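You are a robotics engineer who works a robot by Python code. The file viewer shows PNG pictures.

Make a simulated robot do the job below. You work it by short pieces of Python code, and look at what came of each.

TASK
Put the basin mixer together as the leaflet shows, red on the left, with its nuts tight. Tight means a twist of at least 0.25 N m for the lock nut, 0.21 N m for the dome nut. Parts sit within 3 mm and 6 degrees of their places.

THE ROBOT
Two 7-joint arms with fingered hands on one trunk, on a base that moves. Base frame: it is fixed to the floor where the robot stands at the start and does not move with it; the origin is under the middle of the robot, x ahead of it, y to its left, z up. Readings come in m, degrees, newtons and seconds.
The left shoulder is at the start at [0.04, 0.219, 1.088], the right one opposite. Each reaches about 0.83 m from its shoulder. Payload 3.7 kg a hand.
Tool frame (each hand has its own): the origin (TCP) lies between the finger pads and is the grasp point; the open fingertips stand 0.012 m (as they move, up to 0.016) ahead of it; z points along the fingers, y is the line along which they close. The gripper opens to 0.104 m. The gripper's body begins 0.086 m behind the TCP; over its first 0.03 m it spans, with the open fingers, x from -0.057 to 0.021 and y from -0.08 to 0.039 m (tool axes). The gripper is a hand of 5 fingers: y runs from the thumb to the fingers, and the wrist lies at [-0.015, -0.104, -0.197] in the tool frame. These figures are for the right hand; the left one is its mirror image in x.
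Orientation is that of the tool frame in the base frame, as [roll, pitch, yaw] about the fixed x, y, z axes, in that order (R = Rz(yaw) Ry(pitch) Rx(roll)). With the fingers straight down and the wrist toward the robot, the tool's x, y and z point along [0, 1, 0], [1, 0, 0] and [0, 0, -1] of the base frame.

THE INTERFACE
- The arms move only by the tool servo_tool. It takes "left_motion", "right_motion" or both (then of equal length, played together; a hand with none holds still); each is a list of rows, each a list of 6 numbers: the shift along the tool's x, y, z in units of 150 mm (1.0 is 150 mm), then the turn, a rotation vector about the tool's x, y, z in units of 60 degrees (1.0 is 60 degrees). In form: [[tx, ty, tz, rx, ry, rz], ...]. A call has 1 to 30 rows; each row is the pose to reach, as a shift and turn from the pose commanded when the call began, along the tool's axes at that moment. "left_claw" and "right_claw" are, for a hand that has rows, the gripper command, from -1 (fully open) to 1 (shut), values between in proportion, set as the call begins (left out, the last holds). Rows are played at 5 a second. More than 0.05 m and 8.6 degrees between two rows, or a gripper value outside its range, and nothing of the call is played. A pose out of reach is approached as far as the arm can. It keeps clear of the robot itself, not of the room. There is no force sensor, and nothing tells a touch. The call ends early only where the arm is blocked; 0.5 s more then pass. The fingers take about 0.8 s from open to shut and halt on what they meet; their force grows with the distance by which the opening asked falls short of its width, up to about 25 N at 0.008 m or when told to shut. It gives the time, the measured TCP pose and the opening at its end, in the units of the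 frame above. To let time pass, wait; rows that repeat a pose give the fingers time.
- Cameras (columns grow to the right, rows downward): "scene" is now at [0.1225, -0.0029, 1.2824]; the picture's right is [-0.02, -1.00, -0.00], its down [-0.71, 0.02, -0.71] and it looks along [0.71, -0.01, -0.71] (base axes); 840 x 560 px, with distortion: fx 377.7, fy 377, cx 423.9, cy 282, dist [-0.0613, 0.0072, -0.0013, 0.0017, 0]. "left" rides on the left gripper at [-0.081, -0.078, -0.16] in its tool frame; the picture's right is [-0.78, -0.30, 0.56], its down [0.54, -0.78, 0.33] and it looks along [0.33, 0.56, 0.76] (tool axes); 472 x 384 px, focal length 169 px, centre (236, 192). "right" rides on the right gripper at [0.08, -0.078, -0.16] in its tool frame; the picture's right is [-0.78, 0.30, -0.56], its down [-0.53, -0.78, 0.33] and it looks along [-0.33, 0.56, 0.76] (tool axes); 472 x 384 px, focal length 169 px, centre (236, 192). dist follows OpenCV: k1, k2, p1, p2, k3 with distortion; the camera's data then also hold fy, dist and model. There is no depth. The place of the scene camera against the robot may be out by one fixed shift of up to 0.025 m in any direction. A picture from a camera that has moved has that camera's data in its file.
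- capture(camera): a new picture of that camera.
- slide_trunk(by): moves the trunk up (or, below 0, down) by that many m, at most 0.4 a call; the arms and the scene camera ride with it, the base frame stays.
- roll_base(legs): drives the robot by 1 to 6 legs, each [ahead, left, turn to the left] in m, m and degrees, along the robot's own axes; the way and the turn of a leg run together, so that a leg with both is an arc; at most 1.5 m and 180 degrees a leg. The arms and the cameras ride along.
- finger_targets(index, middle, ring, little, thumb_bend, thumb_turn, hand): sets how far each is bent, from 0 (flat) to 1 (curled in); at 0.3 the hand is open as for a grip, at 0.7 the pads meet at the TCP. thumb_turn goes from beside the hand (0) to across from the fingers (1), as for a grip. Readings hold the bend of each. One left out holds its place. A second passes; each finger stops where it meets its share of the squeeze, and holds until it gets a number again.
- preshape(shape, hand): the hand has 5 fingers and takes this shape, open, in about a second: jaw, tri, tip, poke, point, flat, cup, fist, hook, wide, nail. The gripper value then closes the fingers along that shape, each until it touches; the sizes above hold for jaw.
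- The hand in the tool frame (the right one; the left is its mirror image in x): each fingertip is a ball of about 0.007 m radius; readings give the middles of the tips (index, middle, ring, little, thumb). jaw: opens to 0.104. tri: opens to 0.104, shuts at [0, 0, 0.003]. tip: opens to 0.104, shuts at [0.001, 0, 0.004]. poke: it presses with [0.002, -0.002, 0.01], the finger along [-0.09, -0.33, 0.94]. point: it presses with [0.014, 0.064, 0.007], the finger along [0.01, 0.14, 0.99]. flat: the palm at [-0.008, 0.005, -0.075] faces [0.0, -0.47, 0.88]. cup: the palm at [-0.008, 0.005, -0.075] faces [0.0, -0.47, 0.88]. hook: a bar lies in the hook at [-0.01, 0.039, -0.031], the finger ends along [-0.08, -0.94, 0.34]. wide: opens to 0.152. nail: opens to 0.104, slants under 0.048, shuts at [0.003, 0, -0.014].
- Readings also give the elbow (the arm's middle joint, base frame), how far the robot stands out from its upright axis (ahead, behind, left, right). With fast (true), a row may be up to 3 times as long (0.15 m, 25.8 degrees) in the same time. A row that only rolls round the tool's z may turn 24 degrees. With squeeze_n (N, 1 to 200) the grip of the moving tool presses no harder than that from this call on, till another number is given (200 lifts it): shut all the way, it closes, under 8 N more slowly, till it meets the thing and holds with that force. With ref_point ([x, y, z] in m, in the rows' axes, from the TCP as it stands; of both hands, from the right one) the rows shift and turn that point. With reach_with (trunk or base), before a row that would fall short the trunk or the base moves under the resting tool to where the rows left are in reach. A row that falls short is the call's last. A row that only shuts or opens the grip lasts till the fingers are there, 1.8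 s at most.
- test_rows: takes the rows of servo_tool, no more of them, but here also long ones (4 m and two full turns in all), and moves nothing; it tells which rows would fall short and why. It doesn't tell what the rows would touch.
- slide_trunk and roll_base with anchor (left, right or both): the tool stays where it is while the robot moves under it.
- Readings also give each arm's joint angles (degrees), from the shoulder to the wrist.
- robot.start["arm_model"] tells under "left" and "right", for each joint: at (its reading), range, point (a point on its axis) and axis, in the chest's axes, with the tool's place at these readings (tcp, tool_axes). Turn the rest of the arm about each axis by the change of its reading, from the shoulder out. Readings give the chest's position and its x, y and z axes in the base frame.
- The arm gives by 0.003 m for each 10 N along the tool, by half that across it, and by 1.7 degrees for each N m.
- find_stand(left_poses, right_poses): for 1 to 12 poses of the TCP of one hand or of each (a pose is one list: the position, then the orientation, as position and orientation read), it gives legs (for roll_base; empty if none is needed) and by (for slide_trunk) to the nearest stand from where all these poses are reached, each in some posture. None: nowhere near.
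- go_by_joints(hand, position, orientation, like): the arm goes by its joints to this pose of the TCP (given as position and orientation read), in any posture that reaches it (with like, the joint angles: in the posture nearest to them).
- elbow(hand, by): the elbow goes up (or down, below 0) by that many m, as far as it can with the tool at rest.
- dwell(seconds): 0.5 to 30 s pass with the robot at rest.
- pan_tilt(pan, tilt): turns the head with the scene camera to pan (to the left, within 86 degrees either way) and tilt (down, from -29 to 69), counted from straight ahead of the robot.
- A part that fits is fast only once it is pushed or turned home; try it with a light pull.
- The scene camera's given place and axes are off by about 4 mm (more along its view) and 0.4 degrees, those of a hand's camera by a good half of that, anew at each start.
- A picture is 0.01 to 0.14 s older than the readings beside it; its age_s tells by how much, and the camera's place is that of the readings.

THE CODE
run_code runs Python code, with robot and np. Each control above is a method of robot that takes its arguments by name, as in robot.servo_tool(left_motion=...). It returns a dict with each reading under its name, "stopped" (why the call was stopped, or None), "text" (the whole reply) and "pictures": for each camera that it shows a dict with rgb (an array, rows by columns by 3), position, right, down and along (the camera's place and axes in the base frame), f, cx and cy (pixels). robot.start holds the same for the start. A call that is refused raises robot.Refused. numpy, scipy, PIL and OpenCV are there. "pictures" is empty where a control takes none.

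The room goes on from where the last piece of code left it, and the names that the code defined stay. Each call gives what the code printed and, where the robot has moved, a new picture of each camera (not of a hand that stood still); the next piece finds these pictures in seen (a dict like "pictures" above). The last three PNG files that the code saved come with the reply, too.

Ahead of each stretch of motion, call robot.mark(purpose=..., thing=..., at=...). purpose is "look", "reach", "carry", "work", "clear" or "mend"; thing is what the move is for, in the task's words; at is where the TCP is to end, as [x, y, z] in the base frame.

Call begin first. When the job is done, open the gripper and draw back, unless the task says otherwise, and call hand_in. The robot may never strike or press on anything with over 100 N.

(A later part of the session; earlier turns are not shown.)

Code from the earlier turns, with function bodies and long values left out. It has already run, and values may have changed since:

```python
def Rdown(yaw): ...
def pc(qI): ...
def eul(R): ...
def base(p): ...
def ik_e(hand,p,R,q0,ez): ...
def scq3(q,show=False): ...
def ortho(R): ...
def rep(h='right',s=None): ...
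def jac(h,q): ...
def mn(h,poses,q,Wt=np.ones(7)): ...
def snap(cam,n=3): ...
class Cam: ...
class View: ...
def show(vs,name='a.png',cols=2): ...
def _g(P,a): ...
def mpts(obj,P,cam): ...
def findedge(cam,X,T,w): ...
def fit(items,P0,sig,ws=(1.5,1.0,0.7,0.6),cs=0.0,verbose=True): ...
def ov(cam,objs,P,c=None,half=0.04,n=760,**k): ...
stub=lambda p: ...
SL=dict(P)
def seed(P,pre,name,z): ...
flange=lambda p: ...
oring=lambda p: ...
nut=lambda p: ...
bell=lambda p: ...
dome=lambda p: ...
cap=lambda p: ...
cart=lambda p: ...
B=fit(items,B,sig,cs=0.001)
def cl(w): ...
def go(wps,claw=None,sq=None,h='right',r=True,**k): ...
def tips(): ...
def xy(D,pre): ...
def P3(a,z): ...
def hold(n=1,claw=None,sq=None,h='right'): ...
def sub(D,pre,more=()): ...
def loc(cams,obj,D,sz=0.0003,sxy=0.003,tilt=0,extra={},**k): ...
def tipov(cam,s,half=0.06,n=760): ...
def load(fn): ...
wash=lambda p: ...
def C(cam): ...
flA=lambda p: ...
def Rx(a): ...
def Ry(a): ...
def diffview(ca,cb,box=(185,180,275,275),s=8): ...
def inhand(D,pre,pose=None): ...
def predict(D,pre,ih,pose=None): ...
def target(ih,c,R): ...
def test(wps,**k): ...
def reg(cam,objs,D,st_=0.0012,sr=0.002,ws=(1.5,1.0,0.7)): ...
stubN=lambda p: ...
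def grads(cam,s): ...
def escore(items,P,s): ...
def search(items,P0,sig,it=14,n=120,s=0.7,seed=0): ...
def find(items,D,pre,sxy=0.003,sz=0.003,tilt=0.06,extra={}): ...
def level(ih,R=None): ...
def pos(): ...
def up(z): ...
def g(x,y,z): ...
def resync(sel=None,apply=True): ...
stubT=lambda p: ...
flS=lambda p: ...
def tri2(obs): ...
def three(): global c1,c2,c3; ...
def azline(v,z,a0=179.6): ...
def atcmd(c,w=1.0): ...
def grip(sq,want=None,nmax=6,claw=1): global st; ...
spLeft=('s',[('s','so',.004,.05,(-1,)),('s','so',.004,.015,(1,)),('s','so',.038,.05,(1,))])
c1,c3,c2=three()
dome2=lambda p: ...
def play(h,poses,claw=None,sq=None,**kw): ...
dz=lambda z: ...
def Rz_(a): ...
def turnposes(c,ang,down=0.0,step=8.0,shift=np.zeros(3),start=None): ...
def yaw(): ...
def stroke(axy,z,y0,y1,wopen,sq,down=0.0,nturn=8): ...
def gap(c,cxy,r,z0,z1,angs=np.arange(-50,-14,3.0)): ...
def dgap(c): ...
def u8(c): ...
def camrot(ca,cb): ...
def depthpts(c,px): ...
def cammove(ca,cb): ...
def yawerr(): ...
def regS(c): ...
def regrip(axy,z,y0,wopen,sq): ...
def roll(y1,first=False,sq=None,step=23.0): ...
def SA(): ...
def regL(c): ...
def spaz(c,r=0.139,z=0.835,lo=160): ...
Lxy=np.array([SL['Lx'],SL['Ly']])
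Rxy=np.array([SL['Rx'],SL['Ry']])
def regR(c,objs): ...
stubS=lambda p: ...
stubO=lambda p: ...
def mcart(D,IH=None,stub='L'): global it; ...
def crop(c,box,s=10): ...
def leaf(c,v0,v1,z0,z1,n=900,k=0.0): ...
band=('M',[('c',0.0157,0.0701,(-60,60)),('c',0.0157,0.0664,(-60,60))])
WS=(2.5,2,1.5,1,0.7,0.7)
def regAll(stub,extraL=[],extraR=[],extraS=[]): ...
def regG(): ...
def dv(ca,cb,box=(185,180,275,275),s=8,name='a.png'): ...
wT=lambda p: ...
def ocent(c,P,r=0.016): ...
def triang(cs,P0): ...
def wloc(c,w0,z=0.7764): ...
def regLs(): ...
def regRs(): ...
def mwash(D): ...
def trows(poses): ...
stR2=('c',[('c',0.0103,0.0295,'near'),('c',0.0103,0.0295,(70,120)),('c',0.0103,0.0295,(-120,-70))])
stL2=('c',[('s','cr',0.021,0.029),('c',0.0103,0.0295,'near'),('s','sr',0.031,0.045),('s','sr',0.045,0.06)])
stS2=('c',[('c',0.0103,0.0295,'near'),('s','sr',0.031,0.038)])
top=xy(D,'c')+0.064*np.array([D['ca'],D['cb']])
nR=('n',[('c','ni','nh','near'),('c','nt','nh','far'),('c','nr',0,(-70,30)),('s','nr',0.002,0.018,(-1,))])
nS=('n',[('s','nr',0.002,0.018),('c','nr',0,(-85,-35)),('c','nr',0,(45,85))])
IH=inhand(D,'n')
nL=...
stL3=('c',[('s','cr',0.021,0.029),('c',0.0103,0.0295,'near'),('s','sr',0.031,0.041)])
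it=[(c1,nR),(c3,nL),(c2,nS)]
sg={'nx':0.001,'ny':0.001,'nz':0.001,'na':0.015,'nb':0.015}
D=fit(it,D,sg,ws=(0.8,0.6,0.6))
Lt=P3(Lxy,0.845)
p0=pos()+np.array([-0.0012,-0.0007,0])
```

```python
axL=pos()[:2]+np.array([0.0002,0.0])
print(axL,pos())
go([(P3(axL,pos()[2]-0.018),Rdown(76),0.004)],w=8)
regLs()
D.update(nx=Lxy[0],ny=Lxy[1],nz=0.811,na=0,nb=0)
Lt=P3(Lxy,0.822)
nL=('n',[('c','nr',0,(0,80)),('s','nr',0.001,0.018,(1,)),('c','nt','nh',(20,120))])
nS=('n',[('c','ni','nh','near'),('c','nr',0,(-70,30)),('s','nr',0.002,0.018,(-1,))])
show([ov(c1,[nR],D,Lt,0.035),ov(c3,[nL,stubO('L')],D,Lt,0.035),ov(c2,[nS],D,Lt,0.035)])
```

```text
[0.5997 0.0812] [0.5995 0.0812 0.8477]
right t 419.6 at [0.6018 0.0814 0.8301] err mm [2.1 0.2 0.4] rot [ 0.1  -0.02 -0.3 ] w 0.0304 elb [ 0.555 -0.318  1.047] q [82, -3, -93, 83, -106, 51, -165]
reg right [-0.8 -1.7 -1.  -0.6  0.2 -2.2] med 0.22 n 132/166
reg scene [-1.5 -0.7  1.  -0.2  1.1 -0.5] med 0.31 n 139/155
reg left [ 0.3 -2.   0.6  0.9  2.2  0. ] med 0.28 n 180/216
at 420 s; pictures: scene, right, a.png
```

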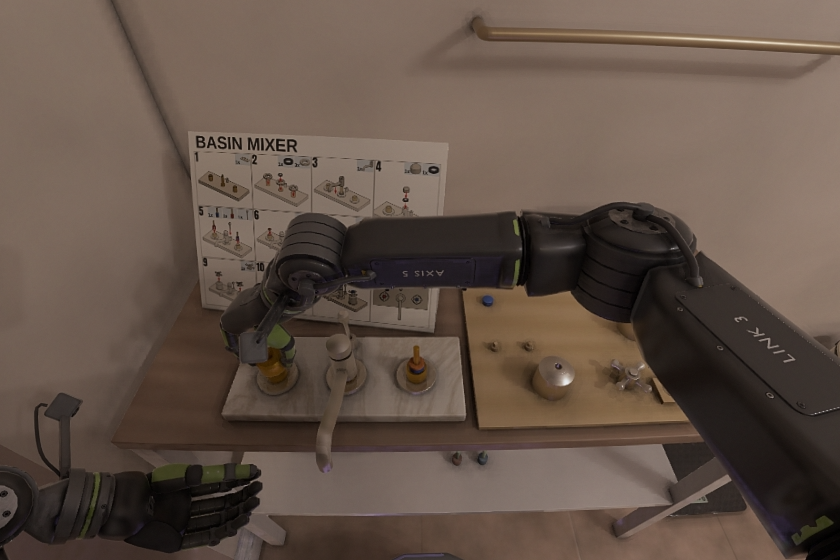

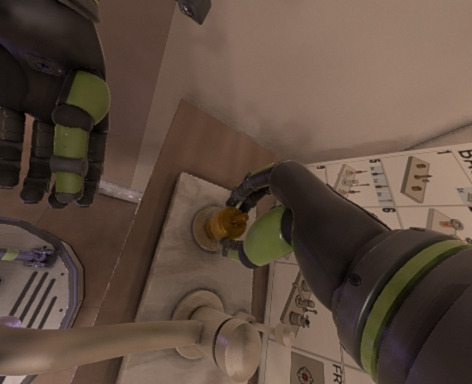

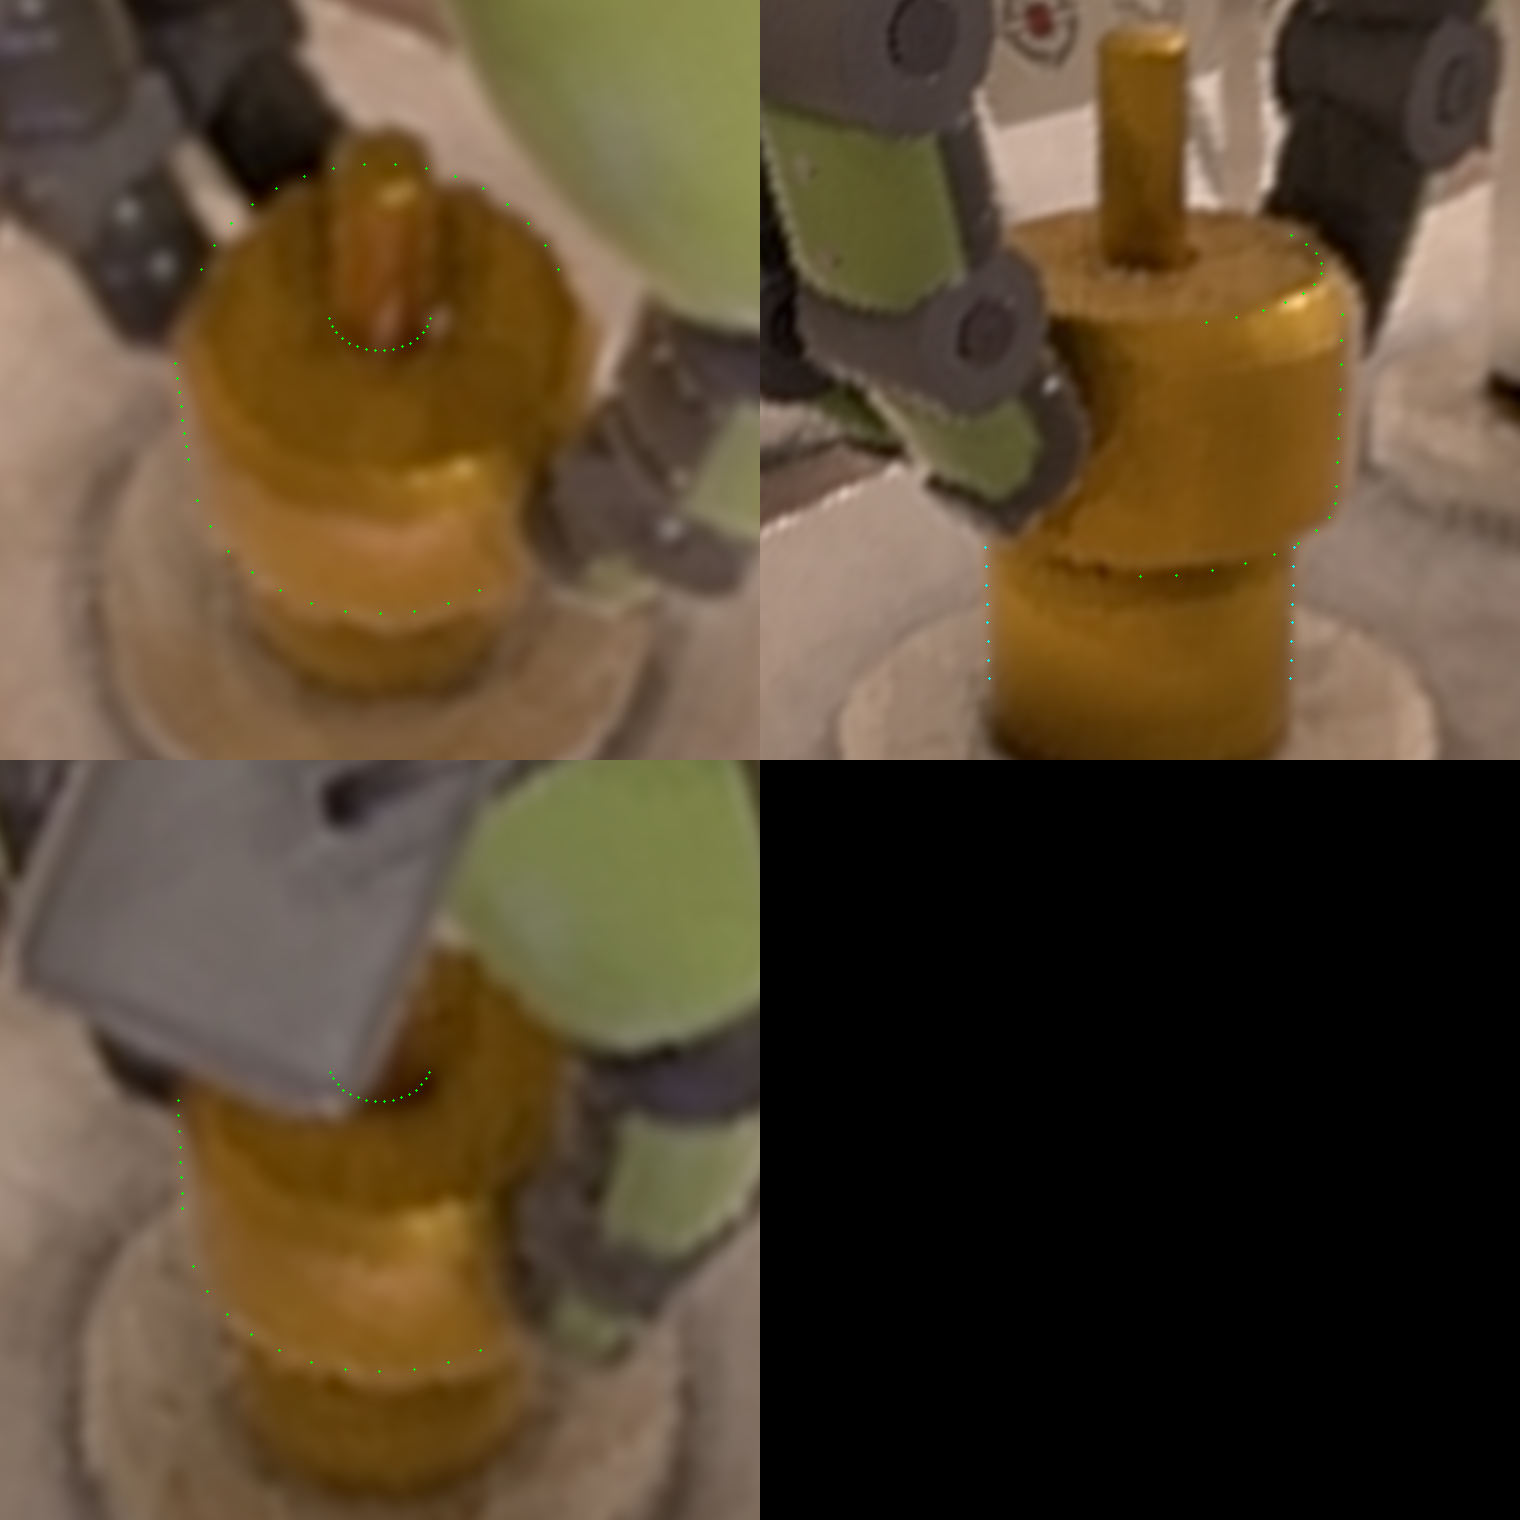

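```python
p0=pos()+np.array([0.0006,0.0014,0]); b3=c3
go([(p0,None,0.002),(p0+dz(-0.006),None,0.002)],blend=0.0005)
three()
regL3=lambda c:reg(c,[flS('L'),('L',[('s','ro',0.011,0.019)]),spLeft,flS('M'),band],SL,ws=WS)
regL3(c3); regL3(b3)
show([ov(b3,[nL],D,Lt,0.035),ov(c3,[nL],D,Lt,0.035),View(c1,Lt,0.035),View(c2,Lt,0.035)])
```

```text
right t 421.2 at [0.6029 0.0828 0.8233] err mm [ 2.5  0.2 -0.4] rot [ 0.07 -0.12 -0.4 ] w 0.03 elb [ 0.554 -0.316  1.046] q [82, -4, -93, 83, -107, 50, -165]
reg left [-0.  -2.1  0.1 -0.5  0.3  1.4] med 0.21 n 131/148
reg left [ 0.1 -0.3 -0.  -0.2  0.1  0.7] med 0.20 n 132/148
at 421 s; pictures: scene, right, a.png
```

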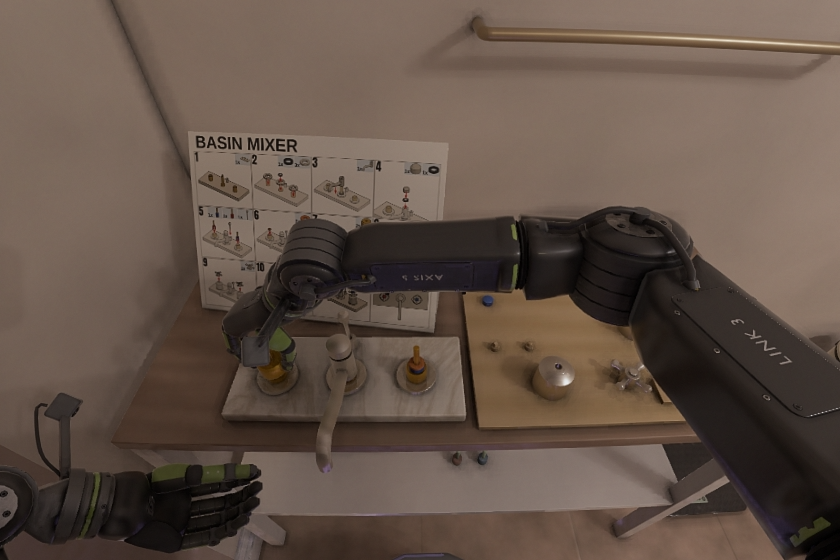

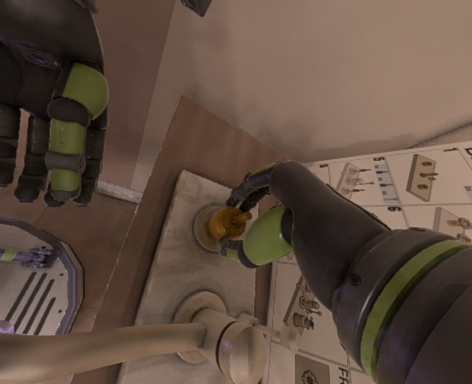

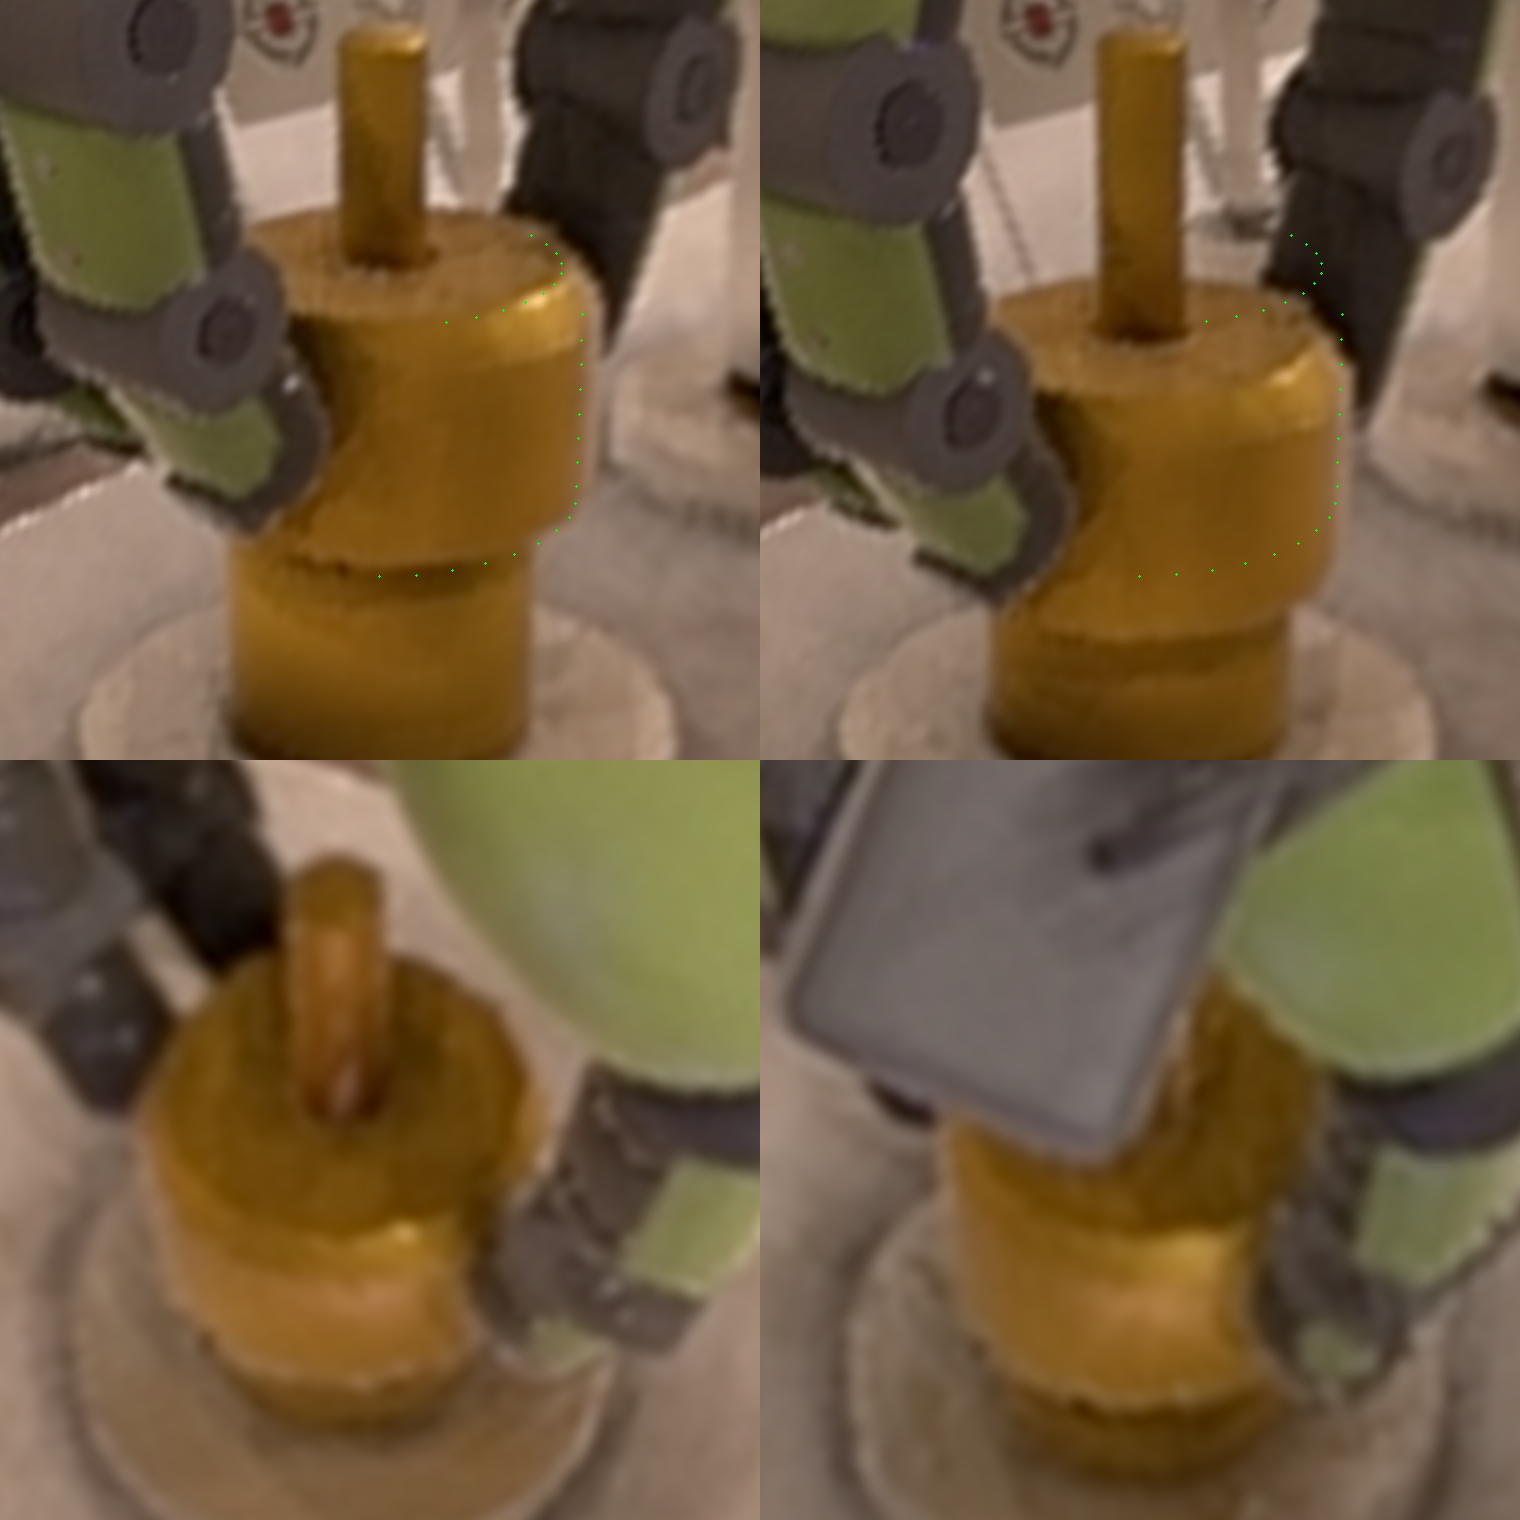

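```python
import inspect
print(pos(),yaw())
```

```text
[0.6003 0.0826 0.8237] 76.0
at 421 s; pictures: none, as the robot has not moved
```

```python
three(); rep(); print(tips()[[0,1,4]])
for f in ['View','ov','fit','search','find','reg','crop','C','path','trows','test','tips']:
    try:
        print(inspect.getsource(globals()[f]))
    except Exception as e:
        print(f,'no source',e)
print(nut('n')); print(nR,nL,nS); print(bell('b')); print(cap('k')); print(B)
ctr=P3(Lxy,0.81)
show([View(c3,ctr,0.04),View(c1,ctr,0.04),View(c2,ctr,0.04)],cols=3)
```

```text
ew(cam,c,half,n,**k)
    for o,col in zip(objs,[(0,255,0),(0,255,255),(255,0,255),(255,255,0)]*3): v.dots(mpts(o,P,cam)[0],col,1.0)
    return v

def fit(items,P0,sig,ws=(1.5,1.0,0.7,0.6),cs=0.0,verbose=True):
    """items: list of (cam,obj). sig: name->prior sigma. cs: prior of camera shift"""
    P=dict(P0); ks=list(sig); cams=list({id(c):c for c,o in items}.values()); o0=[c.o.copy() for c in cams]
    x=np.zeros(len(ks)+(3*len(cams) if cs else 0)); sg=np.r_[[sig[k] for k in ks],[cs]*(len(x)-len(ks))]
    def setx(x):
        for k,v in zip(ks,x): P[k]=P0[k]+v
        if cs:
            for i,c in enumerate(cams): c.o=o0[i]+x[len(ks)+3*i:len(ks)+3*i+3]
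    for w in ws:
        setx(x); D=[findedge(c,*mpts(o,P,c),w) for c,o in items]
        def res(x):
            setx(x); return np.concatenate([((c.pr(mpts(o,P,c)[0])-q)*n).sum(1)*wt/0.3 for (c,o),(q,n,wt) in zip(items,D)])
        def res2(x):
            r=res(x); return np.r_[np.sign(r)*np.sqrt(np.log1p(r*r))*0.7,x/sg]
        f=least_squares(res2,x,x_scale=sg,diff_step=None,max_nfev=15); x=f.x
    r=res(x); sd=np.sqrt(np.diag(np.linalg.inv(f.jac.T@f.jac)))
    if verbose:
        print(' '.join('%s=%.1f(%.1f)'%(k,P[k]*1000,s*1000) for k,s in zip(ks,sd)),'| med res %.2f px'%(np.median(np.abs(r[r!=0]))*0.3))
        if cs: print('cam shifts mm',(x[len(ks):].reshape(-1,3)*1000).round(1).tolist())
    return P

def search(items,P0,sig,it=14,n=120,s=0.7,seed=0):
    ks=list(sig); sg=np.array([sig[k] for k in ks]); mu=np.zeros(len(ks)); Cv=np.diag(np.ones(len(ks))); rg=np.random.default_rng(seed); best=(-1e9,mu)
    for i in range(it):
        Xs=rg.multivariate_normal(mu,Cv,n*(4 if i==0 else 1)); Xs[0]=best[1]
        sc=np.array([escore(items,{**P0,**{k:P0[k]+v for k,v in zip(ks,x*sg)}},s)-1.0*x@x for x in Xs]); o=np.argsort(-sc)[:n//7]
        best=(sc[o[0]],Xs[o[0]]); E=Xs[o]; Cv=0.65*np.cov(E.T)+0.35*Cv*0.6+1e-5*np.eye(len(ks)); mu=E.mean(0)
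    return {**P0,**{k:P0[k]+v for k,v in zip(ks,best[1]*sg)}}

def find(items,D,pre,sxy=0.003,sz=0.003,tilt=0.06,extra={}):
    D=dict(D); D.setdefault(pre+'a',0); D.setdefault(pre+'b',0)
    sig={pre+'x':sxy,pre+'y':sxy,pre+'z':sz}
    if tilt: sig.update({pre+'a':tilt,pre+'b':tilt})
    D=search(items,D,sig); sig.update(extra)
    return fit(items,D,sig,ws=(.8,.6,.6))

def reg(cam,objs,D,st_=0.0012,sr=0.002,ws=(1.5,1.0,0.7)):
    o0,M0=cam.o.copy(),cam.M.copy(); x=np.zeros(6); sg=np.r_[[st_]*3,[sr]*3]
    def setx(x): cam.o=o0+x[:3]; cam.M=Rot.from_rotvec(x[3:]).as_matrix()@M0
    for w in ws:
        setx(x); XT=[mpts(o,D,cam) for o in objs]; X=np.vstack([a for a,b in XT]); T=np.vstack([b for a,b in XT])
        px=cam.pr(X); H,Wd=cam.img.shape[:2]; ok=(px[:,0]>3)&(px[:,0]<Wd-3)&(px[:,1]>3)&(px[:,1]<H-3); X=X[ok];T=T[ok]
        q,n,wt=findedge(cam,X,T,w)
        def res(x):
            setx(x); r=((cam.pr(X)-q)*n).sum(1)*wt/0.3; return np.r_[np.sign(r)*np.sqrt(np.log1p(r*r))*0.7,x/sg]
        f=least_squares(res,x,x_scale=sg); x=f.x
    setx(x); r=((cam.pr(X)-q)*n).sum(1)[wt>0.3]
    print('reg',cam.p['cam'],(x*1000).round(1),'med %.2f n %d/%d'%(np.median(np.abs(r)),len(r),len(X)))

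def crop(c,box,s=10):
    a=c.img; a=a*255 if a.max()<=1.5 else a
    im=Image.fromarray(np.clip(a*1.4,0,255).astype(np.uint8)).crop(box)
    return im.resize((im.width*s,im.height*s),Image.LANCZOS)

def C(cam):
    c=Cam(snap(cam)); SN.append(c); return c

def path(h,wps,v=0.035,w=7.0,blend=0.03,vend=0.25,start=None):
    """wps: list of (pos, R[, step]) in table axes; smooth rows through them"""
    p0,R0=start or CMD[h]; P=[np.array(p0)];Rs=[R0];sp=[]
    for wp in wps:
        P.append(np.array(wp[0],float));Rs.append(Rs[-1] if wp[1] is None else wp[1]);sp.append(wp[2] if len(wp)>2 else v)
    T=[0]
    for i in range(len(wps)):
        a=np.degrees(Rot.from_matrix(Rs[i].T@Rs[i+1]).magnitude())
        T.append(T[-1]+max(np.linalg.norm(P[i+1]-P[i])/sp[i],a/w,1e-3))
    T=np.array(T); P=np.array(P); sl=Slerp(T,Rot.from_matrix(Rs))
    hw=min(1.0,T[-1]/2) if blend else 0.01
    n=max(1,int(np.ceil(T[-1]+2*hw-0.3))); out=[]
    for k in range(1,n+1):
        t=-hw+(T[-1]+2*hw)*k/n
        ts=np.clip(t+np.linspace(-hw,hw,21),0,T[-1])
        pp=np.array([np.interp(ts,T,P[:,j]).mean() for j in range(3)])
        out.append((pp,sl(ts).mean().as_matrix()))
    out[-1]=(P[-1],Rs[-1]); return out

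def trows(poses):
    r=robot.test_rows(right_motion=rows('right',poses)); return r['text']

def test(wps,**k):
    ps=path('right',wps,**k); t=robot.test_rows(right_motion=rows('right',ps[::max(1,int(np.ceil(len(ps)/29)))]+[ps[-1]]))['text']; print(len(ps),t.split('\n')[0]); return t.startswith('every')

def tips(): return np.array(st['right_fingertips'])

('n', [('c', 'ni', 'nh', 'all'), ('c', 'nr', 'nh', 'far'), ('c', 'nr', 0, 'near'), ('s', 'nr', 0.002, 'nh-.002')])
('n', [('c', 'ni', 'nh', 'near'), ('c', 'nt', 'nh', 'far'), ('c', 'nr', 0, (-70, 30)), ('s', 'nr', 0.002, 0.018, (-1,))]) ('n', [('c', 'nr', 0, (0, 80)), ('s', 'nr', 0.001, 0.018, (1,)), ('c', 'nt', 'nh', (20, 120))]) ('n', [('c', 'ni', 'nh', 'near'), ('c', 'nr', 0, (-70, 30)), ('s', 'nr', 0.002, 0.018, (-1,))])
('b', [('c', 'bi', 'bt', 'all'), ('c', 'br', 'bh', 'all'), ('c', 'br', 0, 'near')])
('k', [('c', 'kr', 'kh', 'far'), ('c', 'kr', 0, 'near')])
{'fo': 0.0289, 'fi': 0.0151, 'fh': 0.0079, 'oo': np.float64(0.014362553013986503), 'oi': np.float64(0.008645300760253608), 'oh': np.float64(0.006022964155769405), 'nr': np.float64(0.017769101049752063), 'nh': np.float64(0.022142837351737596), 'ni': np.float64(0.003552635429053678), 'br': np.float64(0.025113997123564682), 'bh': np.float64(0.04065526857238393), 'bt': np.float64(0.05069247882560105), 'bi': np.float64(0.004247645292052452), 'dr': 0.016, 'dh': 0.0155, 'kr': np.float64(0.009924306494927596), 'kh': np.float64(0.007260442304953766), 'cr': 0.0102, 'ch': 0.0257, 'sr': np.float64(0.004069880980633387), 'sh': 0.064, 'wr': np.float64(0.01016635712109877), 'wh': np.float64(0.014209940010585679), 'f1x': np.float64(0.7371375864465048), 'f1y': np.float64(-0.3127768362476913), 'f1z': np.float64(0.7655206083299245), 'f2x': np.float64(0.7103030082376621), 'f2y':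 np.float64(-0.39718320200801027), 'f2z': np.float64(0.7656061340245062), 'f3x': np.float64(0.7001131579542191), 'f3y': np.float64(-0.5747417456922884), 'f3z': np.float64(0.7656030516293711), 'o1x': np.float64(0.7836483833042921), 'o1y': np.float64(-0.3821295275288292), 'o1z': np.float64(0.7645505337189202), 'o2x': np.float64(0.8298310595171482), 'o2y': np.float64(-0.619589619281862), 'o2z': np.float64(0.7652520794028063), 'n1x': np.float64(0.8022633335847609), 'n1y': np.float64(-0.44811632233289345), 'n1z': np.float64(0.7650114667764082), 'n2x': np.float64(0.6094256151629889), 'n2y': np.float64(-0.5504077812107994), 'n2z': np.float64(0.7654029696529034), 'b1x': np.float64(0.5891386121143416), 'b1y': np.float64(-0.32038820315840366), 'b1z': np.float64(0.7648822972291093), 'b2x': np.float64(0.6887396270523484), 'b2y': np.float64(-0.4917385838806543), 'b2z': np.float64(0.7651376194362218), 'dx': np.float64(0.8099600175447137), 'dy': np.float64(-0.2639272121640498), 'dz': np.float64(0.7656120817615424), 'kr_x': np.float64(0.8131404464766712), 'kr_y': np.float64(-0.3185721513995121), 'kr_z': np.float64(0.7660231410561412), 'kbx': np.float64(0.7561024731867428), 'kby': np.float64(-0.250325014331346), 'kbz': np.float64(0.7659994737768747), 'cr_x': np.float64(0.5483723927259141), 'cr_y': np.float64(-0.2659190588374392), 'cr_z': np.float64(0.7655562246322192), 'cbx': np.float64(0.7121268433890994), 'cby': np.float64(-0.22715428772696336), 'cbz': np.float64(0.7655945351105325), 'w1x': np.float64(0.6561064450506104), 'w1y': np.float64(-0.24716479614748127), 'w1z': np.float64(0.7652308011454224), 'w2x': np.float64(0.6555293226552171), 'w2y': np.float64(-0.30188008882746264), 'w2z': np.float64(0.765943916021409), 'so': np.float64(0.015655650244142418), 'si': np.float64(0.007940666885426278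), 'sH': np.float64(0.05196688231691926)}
at 421 s; pictures: none, as the robot has not moved
```

View /tmp/a.png

```text
The path /tmp/a.png does not exist. Please provide a valid path.
```

```python
rep(); print(tips()[[0,1,4]])
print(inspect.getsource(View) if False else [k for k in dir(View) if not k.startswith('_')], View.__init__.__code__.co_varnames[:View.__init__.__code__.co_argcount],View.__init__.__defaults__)
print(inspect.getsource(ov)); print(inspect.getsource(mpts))
show([View(c3,ctr,0.04),View(c1,ctr,0.04),View(c2,ctr,0.04)],cols=3,name='b.png')
```

```text
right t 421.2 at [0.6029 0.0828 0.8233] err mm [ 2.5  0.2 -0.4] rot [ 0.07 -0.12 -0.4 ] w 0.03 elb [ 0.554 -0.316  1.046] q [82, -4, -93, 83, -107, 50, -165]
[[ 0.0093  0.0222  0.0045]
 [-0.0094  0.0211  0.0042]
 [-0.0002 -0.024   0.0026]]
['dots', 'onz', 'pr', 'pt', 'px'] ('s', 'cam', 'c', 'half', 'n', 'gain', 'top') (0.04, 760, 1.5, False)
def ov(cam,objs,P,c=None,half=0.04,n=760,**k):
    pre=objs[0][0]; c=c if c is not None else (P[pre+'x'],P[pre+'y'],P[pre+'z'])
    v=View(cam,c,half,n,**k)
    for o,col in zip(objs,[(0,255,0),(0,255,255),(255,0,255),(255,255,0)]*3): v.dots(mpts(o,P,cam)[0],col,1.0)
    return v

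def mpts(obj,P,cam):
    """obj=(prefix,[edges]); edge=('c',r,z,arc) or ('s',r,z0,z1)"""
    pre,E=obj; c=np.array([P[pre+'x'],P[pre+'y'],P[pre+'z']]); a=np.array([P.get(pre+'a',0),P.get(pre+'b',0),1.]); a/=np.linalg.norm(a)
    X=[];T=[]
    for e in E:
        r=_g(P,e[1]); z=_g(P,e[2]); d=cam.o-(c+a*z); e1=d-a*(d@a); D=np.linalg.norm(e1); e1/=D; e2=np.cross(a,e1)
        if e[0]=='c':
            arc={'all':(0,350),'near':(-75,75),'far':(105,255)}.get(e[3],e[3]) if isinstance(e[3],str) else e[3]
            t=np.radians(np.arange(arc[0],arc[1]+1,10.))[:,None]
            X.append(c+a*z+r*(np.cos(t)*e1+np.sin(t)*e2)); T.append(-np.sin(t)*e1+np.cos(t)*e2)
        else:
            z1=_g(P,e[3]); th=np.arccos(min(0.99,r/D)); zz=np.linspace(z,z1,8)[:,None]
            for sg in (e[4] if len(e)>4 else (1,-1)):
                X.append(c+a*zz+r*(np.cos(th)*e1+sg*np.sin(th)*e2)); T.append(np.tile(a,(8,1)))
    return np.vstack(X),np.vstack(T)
at 421 s; pictures: none, as the robot has not moved
```

```python
import os,glob
print(os.getcwd(), sorted(glob.glob('*.png'),key=os.path.getmtime)[-5:])
show([View(c3,ctr,0.04,500),View(c1,ctr,0.04,500),View(c2,ctr,0.04,500)],cols=3,name='a.png')
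```

```text
/workdir/runs/start0 ['c.png', 'a.png', 'b.png']
at 421 s; pictures: a.png
```

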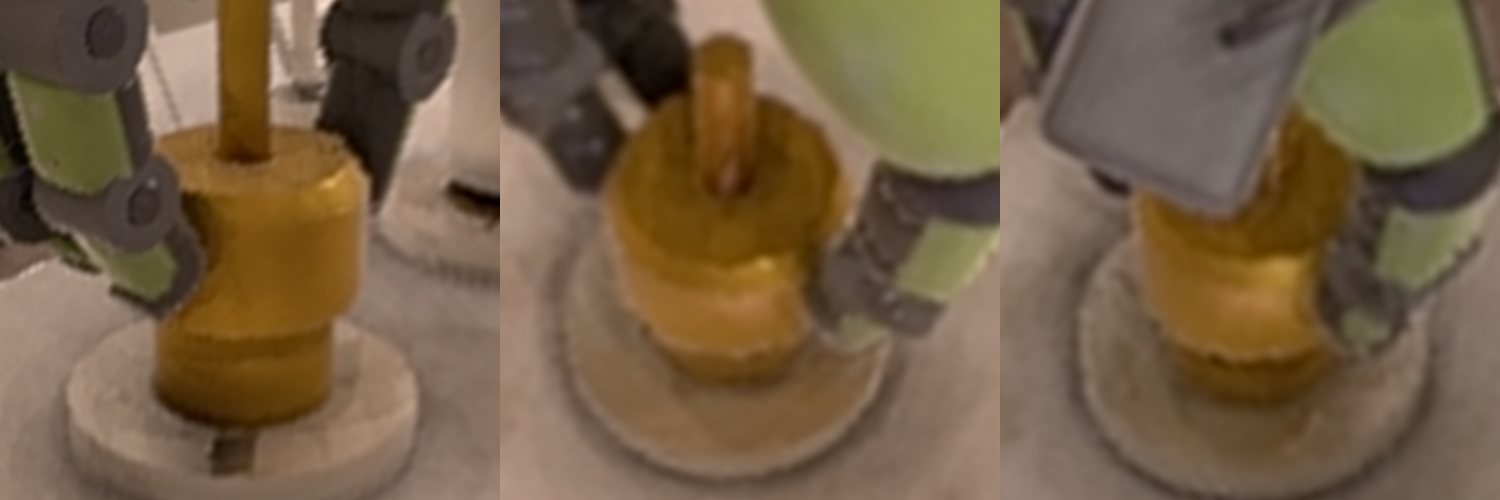

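```python
Lax=np.array([0.5988,0.0821])
regLs(); print(DN if 'DN' in globals() else None)
ca3=c3; ca1=c1
c_=P3((0.5984,0.0822),0.8237)
robot.mark(purpose='work',thing='left lock nut',at=base(P3(Lax,0.821)))
ps=turnposes(c_,-84,down=0.0,step=8.0)
n=len(ps); ps=[(p-dz(0.0025*min(1,(i+1)/4)),R) for i,(p,R) in enumerate(ps)]
print(trows(ps).split('\n')[0])
play('right',ps); rep(); print(tips()[[0,1,4]],yawerr())
three()
show([View(c3,ctr,0.04,500),View(c1,ctr,0.04,500),View(ca3,ctr,0.04,500)],cols=3,name='a.png')
```

```text
reg right [ 1.7 -1.1 -2.1  0.3  0.3 -2.7] med 0.38 n 118/166
reg scene [-1.2 -0.4  0.3 -0.2  1.1 -0.1] med 0.32 n 135/155
reg left [ 0.  -2.3  0.1 -0.3 -0.   1.5] med 0.22 n 176/216
None
every row is in reach
right t 423.9 at [0.6005 0.0814 0.8214] err mm [1.5 1.1 0.2] rot [-0.31 -0.06 -0.3 ] w 0.0295 elb [ 0.521 -0.215  1.027] q [77, -23, -92, 76, -138, 100, -76]
[[ 0.0088  0.0225  0.0046]
 [-0.0084  0.021   0.0029]
 [-0.0002 -0.024   0.0026]] -0.2997374390682522
at 424 s; pictures: scene, right, a.png
```

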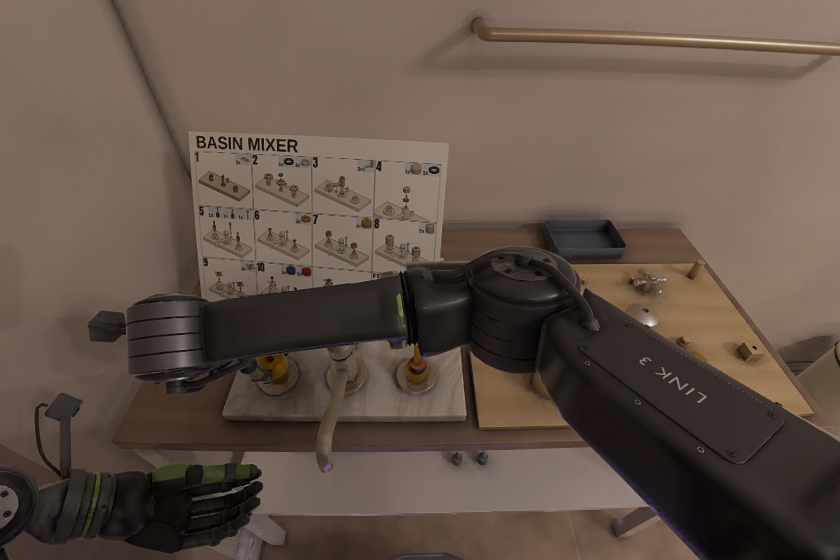

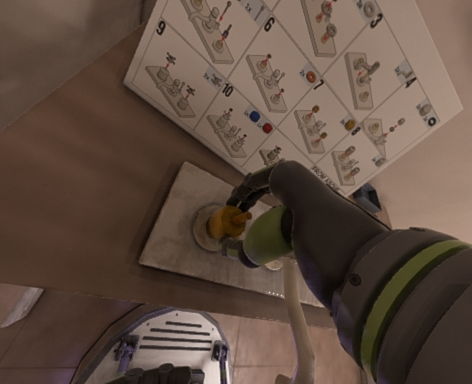

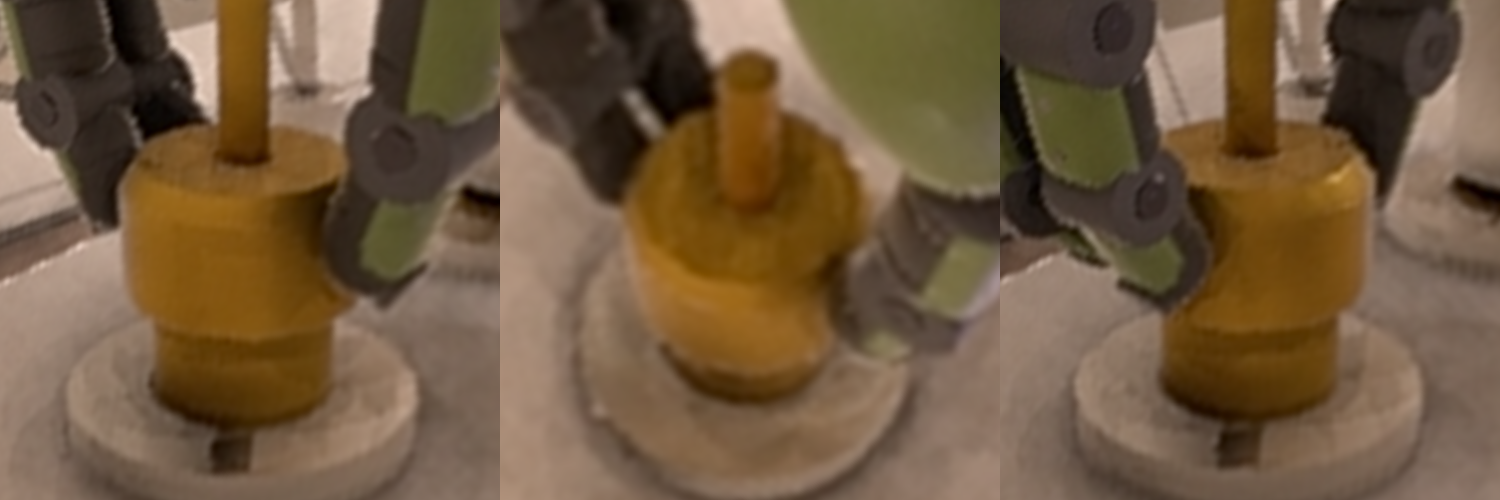

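```python
regL_=lambda c:reg(c,[flS('L'),('L',[('s','ro',0.011,0.019)]),spLeft,flS('M'),band],SL,ws=WS)
regL_(c3); regL_(ca3)
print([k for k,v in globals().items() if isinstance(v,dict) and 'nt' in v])
DN_=dict(nx=Lxy[0],ny=Lxy[1],nz=0.805,nr=0.0184,nt=0.0164,nh=0.0223,ni=0.0046,na=0,nb=0)
nA=('n',[('c','nr',0,(-70,40)),('s','nr',0.001,0.017,(-1,)),('c','nt','nh',(-120,-20)),('c','nt','nh',(200,260)),('c','ni','nh','near')])
nB=('n',[('c','nr',0,(-30,70)),('s','nr',0.001,0.017,(1,)),('c','nt','nh',(20,150)),('c','ni','nh','near')])
Da=fit([(ca3,nB)],DN_,dict(nx=0.001,ny=0.001,nz=0.002))
Db=fit([(c3,nA)],DN_,dict(nx=0.001,ny=0.001,nz=0.002))
show([ov(ca3,[nB],Da,ctr,0.03,700),ov(c3,[nA],Db,ctr,0.03,700)])
```

```text
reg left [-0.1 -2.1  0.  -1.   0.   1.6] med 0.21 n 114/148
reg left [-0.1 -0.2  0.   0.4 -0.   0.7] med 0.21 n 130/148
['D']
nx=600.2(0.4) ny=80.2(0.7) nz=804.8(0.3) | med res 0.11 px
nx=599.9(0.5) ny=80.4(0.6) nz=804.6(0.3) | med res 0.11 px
at 424 s; pictures: a.png
```

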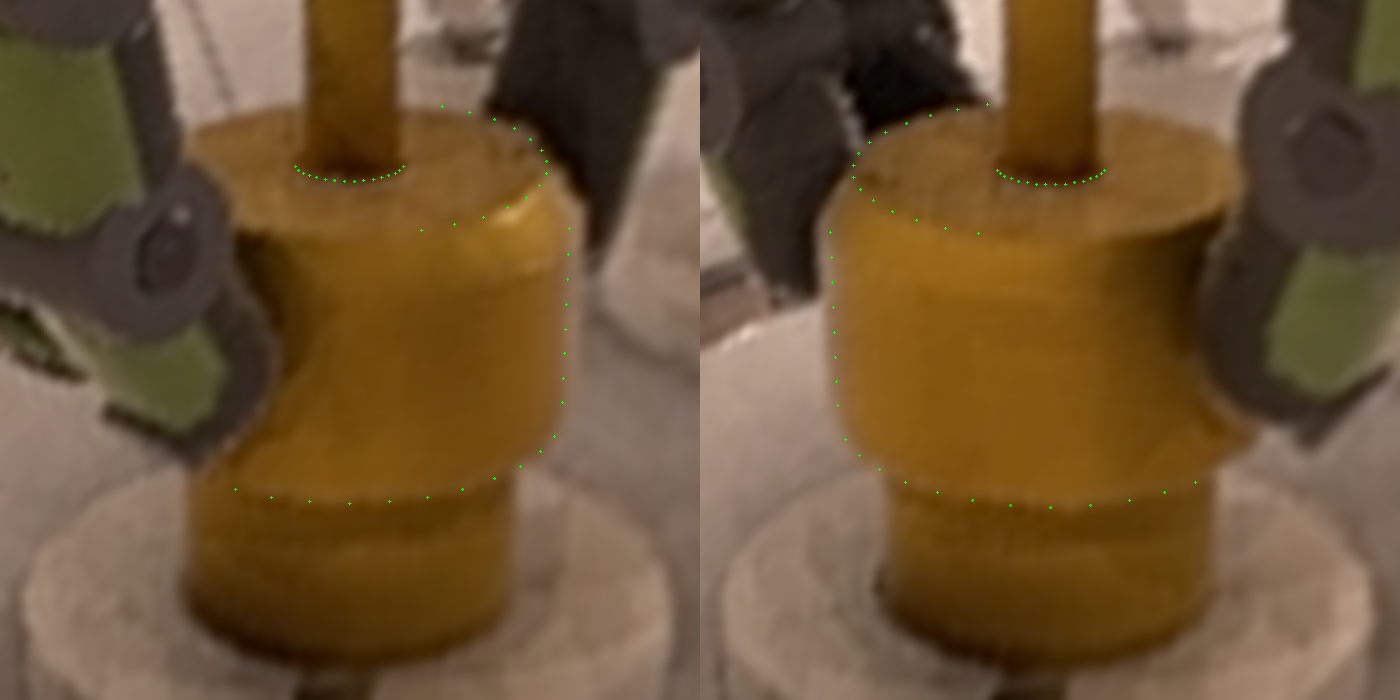

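```python
NH=[]
def nuth(side='L',z0=None):
    c=C('left'); (regL_ if side=='L' else regR3_)(c); xy_=Lxy if side=='L' else Rxy
    d=fit([(c,nA)],{**DN_,'nx':xy_[0],'ny':xy_[1],'nz':z0},dict(nx=0.0005,ny=0.0005,nz=0.001),ws=(1.0,0.7,0.6),verbose=False)
    NH.append((c,d)); print('   nut %.2f %.2f z %.2f'%(d['nx']*1e3,d['ny']*1e3,d['nz']*1e3),'yawerr %.2f'%yawerr(),'tips x',tips()[[0,1,4],0]); return d['nz']
zn=0.8046
for k in range(4):
    robot.mark(purpose='work',thing='left lock nut',at=base(P3(Lax,zn+0.0172)))
    stroke(Lax,zn+0.0172,78,-8,0.052,200,nturn=4)
    zn=nuth('L',zn-0.0002)
    if yawerr()>0.15 or tips()[4,0]<-0.003: break
show([ov(NH[0][0],[nA],NH[0][1],ctr,0.03,700),ov(NH[-1][0],[nA],NH[-1][1],ctr,0.03,700)])
```

```text
right t 429.0 at [0.5993 0.0814 0.8204] err mm [ 0.5 -0.7 -1.4] rot [-0.09  0.11 -0.1 ] w 0.0266 elb [ 0.517 -0.214  1.026] q [77, -23, -92, 76, -138, 100, -76]
reg left [-0.1 -1.5 -0.  -0.5  0.1  0.7] med 0.29 n 118/148
   nut 600.07 80.37 z 804.18 yawerr -0.10 tips x [ 0.0087 -0.0079 -0.0003]
right t 434.1 at [0.5999 0.0823 0.8205] err mm [ 1.1  0.2 -0.9] rot [-0.28  0.14 -0.2 ] w 0.0289 elb [ 0.52  -0.211  1.022] q [77, -23, -92, 76, -138, 100, -77]
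reg left [-0.2 -1.5 -0.  -1.3  0.1  1. ] med 0.21 n 118/148
   nut 600.00 80.34 z 803.84 yawerr -0.20 tips x [ 0.0076 -0.0085 -0.0002]
right t 439.2 at [0.6002 0.0818 0.8207] err mm [ 1.4 -0.3 -0.3] rot [-0.17  0.23 -0.4 ] w 0.0277 elb [ 0.517 -0.211  1.017] q [76, -23, -91, 75, -140, 101, -77]
reg left [-0.1 -1.4  0.1 -0.9 -0.2  1.1] med 0.20 n 111/148
   nut 600.11 80.41 z 803.53 yawerr -0.40 tips x [ 0.0091 -0.0088  0.0012]
right t 443.8 at [0.5992 0.0831 0.8193] err mm [ 0.4  1.  -1.4] rot [ 0.16 -0.33 -0.2 ] w 0.0278 elb [ 0.519 -0.212  1.02 ] q [77, -23, -92, 76, -138, 100, -76]
reg left [-0.  -1.6 -0.2 -0.7  0.   0.9] med 0.29 n 117/148
   nut 600.06 80.41 z 803.16 yawerr -0.20 tips x [ 0.0104 -0.009   0.0002]
at 444 s; pictures: scene, a.png
```

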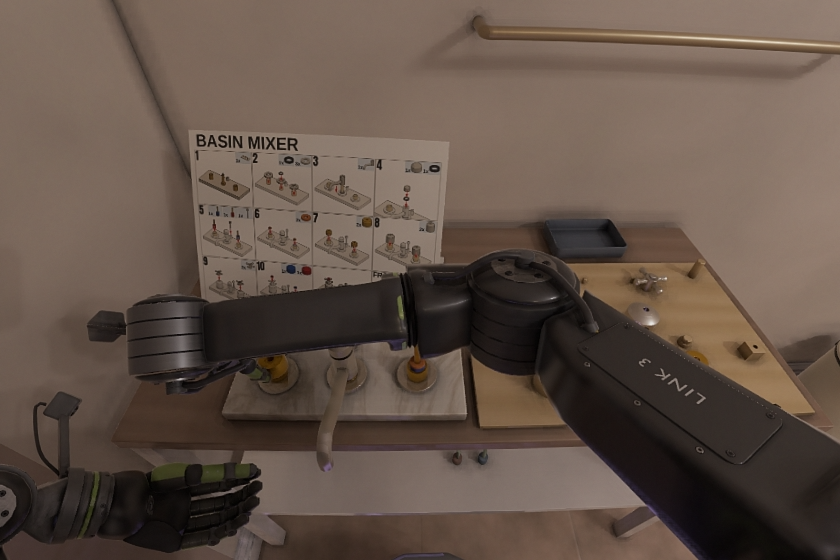

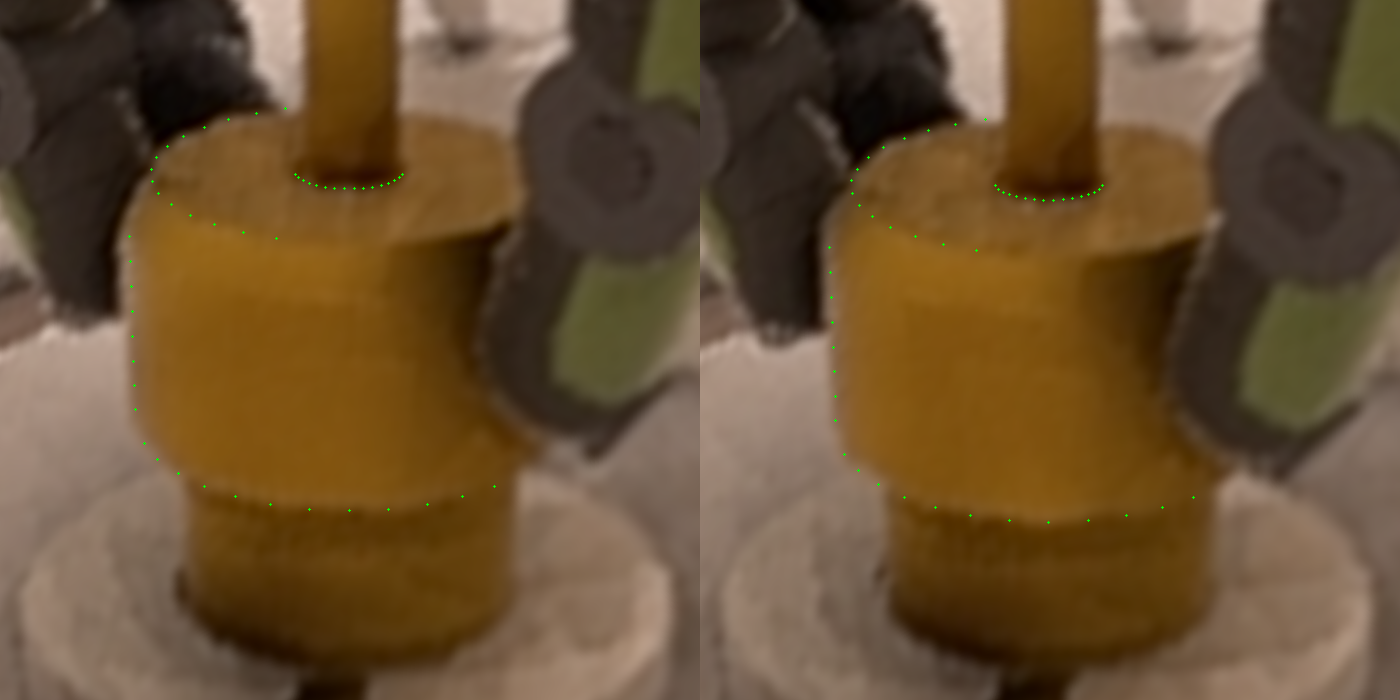

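```python
for k in range(10):
    robot.mark(purpose='work',thing='left lock nut',at=base(P3(Lax,zn+0.0175)))
    stroke(Lax,zn+0.0175,78,-8,0.052,200,nturn=4)
    z0=zn; zn=nuth('L',zn-0.0003)
    if yawerr()>0.12 or tips()[4,0]<-0.003 or z0-zn<0.00018: break
show([ov(NH[-2][0],[nA],NH[-2][1],ctr,0.03,700),ov(NH[-1][0],[nA],NH[-1][1],ctr,0.03,700)])
```

```text
right t 449.0 at [0.5994 0.0825 0.82  ] err mm [ 0.6  0.4 -0.7] rot [ 0.06 -0.31 -0.2 ] w 0.0274 elb [ 0.519 -0.214  1.019] q [76, -23, -92, 76, -139, 100, -76]
reg left [-0.  -1.8  0.  -1.  -0.   1.1] med 0.21 n 115/148
   nut 599.99 80.35 z 802.81 yawerr -0.20 tips x [ 0.0091 -0.0104  0.0014]
right t 454.0 at [0.5996 0.0807 0.8196] err mm [ 0.8 -1.4 -0.7] rot [-0.08  0.11 -0.2 ] w 0.0273 elb [ 0.519 -0.214  1.02 ] q [76, -23, -92, 76, -139, 100, -76]
reg left [ 0.  -2.1 -0.1 -1.  -0.1  1.4] med 0.20 n 111/148
   nut 599.99 80.35 z 802.46 yawerr -0.20 tips x [ 0.0102 -0.0093  0.0006]
right t 458.9 at [0.5991 0.0818 0.8188] err mm [ 0.3 -0.3 -1.2] rot [-0.21 -0.07 -0.2 ] w 0.0283 elb [ 0.519 -0.212  1.026] q [78, -23, -93, 76, -137, 100, -76]
reg left [-0.3 -1.5  0.2 -1.1 -0.1  0.8] med 0.29 n 109/148
   nut 600.02 80.44 z 802.13 yawerr -0.20 tips x [ 0.01   -0.0075 -0.0008]
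right t 463.8 at [0.599  0.0806 0.819 ] err mm [ 0.2 -1.5 -0.6] rot [-0.16 -0.38 -0.4 ] w 0.0268 elb [ 0.517 -0.212  1.017] q [75, -23, -91, 76, -141, 101, -77]
reg left [-0.1 -1.4 -0.  -1.2  0.2  1.5] med 0.21 n 104/148
   nut 600.06 80.51 z 801.81 yawerr -0.40 tips x [ 0.01   -0.0092  0.0007]
right t 468.6 at [0.5992 0.0829 0.8183] err mm [ 0.4  0.8 -1. ] rot [-0.14 -0.28 -0.1 ] w 0.0287 elb [ 0.519 -0.214  1.02 ] q [76, -23, -92, 76, -140, 100, -77]
reg left [-0.1 -1.7  0.  -0.8  0.   0.9] med 0.21 n 111/148
   nut 600.03 80.39 z 801.31 yawerr -0.10 tips x [ 0.0092 -0.0093  0.0005]
right t 473.7 at [0.6002 0.0815 0.8176] err mm [ 1.4 -0.6 -1.2] rot [-0.25 -0.37 -0.3 ] w 0.0266 elb [ 0.521 -0.211  1.024] q [77, -23, -92, 75, -138, 100, -76]
reg left [-0.3 -1.6 -0.3 -1.   0.3  1. ] med 0.31 n 110/148
   nut 600.14 80.45 z 801.05 yawerr -0.30 tips x [ 0.009  -0.0091  0.    ]
right t 478.7 at [0.5983 0.0826 0.8171] err mm [-0.5  0.5 -1.5] rot [-0.27 -0.47  0.1 ] w 0.0278 elb [ 0.519 -0.214  1.02 ] q [76, -23, -93, 75, -139, 100, -76]
reg left [ 0.1 -1.9  0.  -1.5  0.   1. ] med 0.21 n 111/148
   nut 599.93 80.32 z 800.70 yawerr 0.10 tips x [ 0.009  -0.0091 -0.0009]
right t 483.9 at [0.6007 0.0828 0.8167] err mm [ 1.9  0.7 -1.5] rot [ 0.06 -0.31  0.3 ] w 0.024 elb [ 0.521 -0.211  1.022] q [77, -23, -93, 76, -138, 99, -76]
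reg left [ 0.  -2.   0.  -0.9 -0.   0.8] med 0.29 n 104/148
   nut 600.28 80.53 z 800.46 yawerr 0.30 tips x [ 0.0115 -0.01   -0.0079]
at 484 s; pictures: scene, right, a.png
```

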